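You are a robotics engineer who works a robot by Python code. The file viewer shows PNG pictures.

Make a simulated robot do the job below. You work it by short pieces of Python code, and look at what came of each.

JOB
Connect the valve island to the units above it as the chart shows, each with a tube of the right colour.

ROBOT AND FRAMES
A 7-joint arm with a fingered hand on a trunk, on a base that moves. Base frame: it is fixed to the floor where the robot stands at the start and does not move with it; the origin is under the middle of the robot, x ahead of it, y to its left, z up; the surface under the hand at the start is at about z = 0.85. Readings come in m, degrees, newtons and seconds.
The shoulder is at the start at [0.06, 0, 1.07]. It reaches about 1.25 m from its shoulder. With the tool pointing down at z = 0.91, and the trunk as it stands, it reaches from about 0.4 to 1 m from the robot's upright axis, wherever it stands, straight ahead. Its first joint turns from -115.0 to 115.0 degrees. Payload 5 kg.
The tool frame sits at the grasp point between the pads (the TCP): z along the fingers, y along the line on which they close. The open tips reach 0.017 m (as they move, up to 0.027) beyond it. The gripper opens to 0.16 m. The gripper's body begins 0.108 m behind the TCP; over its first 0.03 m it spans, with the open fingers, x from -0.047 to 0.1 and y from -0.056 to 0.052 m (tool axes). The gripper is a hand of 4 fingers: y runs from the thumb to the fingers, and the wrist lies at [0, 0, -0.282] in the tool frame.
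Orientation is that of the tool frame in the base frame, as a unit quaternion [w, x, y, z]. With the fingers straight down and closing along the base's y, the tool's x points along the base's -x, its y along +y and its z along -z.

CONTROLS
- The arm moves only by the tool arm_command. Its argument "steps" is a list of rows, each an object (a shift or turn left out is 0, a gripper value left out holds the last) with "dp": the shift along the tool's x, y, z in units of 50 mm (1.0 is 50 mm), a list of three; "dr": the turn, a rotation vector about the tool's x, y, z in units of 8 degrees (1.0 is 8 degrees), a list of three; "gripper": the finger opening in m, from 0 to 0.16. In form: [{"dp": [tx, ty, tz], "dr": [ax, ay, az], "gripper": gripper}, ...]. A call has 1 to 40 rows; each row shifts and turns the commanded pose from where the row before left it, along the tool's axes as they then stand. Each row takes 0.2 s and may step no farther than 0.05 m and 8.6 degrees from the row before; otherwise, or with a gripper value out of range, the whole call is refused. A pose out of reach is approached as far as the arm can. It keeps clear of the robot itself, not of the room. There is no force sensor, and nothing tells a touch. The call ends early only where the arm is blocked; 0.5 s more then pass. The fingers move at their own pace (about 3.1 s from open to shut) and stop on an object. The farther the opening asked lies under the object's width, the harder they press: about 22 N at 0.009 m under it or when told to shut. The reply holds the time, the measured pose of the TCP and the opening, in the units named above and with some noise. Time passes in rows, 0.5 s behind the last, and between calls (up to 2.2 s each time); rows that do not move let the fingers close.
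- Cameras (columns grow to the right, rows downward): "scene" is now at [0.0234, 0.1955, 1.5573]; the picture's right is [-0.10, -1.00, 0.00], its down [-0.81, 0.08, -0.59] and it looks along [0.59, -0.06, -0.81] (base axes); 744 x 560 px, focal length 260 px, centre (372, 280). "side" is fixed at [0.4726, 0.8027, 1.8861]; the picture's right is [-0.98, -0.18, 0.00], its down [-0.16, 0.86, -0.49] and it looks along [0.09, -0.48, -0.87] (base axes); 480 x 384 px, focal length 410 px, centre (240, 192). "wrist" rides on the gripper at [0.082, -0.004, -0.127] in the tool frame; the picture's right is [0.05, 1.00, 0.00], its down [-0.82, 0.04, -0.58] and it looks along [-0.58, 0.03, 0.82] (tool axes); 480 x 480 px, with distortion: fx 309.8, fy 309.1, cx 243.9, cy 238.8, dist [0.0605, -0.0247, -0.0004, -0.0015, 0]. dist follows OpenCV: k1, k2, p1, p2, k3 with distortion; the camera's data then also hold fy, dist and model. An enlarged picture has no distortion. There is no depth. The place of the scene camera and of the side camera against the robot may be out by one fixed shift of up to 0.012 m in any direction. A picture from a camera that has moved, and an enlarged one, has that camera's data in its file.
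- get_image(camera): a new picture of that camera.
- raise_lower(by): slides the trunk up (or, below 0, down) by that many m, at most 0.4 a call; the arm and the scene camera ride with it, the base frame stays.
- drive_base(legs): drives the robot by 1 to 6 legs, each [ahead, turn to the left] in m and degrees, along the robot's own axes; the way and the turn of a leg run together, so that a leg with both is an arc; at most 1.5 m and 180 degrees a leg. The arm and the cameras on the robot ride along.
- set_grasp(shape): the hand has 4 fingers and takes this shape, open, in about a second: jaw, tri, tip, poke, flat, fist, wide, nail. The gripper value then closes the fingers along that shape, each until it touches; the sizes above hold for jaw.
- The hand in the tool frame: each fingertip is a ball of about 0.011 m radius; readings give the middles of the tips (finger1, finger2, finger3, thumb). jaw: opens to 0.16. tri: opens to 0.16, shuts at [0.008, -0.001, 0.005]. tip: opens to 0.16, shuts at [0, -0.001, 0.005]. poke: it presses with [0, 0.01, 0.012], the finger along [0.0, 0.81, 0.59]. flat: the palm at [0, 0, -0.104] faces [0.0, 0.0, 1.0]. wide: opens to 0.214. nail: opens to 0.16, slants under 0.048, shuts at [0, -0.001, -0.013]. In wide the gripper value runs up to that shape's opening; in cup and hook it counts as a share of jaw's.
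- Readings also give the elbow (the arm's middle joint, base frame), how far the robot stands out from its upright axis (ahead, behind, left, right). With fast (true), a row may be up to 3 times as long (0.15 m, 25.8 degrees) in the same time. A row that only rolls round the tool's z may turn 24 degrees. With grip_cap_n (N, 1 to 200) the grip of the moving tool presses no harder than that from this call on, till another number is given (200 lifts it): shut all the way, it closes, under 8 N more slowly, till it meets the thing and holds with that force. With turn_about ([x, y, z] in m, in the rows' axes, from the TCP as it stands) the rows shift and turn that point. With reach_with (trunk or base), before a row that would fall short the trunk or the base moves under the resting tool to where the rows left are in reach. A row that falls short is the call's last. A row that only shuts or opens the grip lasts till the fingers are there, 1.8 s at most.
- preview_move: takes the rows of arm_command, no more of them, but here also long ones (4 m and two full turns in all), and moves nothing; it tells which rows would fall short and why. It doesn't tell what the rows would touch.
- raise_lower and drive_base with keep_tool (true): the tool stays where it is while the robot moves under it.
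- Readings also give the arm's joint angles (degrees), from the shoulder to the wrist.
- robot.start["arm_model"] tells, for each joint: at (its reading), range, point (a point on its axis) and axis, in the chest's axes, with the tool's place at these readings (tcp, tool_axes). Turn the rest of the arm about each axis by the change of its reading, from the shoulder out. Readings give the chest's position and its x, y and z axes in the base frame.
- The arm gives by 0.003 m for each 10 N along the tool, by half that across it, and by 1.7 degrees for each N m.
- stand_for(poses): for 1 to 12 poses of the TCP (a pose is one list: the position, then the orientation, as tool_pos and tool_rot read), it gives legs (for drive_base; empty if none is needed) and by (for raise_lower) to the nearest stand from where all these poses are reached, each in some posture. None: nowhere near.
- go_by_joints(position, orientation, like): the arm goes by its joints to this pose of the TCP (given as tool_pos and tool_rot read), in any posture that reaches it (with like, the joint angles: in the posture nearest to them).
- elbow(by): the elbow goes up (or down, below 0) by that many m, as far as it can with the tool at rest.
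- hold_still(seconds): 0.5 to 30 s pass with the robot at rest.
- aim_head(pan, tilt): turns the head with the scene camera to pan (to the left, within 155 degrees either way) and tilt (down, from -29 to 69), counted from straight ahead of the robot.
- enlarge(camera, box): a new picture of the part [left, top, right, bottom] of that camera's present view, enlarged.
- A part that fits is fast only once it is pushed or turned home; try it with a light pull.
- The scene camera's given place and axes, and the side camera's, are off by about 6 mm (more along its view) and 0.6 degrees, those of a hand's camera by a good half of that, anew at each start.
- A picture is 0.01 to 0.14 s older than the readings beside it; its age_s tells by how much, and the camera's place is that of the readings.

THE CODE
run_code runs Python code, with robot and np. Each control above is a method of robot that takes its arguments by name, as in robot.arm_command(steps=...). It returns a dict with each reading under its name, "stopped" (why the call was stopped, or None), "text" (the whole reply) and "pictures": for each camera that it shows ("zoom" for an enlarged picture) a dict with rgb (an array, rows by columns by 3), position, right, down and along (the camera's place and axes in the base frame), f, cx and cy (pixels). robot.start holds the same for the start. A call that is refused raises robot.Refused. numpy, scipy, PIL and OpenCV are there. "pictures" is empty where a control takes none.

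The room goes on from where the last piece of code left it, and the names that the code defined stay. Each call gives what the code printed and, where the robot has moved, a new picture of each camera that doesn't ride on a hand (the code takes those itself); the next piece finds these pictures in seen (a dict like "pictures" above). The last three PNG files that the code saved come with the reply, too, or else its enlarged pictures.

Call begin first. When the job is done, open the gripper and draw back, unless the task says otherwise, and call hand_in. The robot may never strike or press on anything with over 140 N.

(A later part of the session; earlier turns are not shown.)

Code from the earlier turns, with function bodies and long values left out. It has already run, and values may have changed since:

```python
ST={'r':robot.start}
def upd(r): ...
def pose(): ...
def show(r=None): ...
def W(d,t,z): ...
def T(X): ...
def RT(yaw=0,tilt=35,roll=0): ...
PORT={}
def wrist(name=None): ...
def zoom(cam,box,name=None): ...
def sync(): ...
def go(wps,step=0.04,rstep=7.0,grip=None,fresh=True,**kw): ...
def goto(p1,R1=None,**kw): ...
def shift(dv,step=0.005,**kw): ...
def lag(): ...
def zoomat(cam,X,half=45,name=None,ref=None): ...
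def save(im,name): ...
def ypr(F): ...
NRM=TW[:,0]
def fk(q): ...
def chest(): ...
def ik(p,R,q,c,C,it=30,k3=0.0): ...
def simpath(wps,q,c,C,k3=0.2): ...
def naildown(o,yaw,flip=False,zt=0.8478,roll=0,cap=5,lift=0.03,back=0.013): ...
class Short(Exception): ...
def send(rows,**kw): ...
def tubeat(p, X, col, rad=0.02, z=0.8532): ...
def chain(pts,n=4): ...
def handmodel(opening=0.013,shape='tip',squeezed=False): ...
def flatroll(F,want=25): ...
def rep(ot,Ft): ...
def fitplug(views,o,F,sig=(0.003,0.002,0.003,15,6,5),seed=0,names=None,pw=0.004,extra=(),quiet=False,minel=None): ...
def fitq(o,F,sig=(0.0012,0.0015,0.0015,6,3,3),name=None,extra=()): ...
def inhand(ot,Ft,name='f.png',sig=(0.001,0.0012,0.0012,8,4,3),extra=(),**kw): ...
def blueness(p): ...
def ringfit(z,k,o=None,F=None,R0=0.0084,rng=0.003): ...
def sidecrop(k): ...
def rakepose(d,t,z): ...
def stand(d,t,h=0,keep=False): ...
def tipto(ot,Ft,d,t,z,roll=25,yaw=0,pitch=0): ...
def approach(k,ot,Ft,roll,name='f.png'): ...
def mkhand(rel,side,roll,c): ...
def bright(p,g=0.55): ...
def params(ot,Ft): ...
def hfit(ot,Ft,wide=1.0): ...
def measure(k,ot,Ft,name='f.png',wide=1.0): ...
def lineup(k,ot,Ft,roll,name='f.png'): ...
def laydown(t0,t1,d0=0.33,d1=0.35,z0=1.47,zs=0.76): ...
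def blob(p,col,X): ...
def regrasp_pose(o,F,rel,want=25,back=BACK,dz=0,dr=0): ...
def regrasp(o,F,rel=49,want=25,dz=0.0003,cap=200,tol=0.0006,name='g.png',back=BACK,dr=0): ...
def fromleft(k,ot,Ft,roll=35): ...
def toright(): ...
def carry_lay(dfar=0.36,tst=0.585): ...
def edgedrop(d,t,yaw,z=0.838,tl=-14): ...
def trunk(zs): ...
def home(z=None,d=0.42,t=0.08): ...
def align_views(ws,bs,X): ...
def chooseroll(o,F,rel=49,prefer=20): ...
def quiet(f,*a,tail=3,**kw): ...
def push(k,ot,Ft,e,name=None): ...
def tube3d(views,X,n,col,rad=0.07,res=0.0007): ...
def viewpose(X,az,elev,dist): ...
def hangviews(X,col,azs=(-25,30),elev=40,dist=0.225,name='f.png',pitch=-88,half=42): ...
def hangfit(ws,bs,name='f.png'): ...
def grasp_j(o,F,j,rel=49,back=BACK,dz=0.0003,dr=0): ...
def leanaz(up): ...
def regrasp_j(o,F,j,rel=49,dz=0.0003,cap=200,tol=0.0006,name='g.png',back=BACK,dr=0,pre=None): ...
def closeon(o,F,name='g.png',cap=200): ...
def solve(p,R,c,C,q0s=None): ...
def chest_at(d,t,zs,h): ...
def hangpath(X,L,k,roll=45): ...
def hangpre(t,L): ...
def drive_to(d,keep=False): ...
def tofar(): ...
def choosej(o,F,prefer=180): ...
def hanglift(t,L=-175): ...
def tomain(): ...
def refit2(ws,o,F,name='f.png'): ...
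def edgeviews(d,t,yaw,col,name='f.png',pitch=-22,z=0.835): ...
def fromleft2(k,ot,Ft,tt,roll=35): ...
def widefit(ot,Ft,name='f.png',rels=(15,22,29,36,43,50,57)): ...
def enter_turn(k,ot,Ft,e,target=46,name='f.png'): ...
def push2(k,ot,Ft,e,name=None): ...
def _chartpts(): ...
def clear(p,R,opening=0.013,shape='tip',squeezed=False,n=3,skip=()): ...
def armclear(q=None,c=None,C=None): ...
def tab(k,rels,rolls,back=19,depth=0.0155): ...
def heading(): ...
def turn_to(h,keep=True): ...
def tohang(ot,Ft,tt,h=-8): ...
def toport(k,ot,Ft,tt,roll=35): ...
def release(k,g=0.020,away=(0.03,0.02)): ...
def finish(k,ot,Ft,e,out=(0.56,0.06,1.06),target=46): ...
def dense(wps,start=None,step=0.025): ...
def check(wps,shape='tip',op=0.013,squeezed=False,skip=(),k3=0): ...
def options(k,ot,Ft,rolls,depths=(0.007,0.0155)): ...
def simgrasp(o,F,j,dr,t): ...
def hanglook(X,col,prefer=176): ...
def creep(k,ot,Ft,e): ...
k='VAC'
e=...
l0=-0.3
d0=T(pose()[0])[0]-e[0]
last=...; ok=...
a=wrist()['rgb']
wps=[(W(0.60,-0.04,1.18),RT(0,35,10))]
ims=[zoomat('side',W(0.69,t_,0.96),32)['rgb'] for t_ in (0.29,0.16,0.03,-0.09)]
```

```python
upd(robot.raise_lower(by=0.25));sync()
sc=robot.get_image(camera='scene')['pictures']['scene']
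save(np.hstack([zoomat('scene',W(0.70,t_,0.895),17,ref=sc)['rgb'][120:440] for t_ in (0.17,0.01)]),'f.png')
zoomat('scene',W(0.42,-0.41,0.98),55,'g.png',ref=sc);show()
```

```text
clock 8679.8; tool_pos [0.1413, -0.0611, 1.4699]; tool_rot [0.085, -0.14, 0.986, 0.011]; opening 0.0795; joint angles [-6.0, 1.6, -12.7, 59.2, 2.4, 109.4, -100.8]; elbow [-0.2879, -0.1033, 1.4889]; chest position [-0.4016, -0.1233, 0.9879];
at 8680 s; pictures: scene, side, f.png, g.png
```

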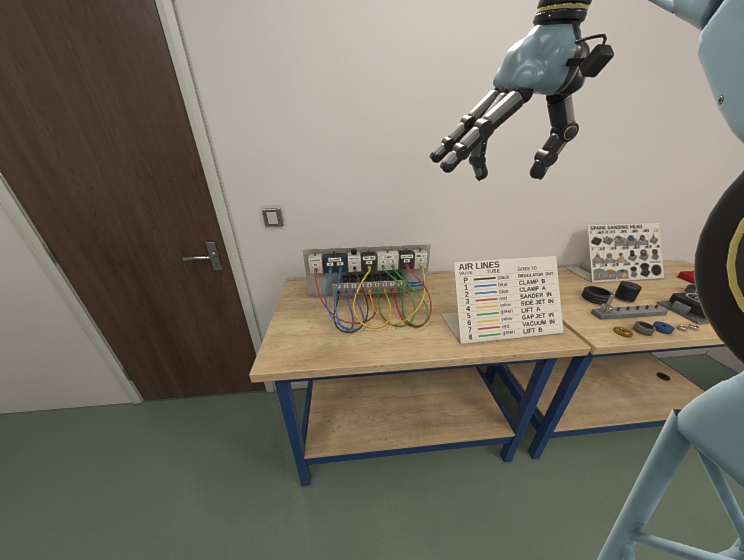

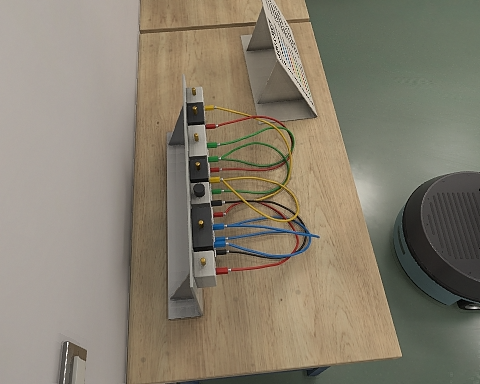

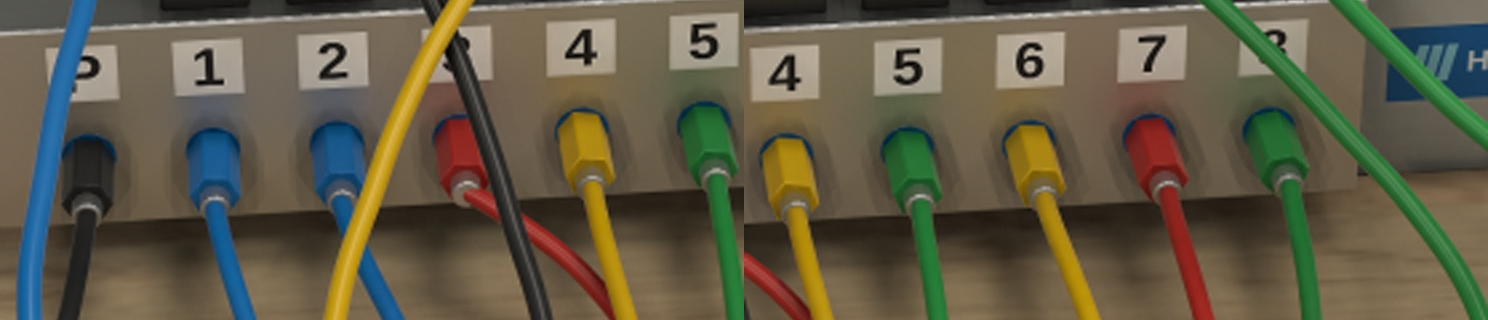

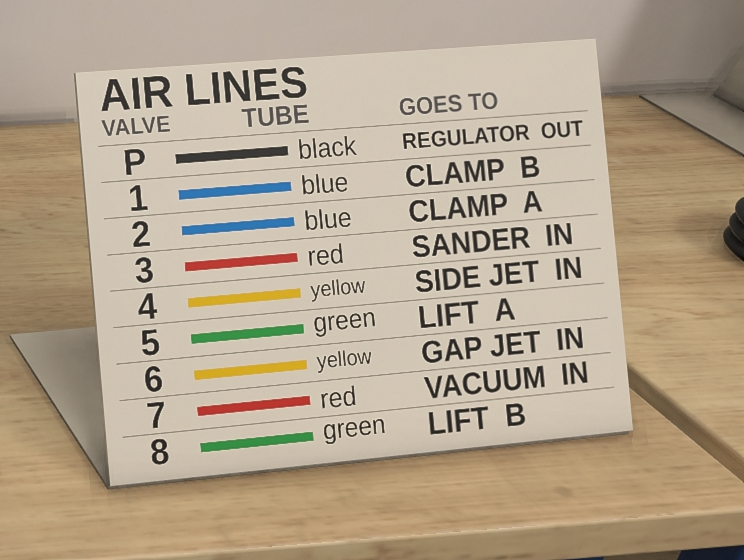

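Request:
hand_in()

```text
Handed in.
```

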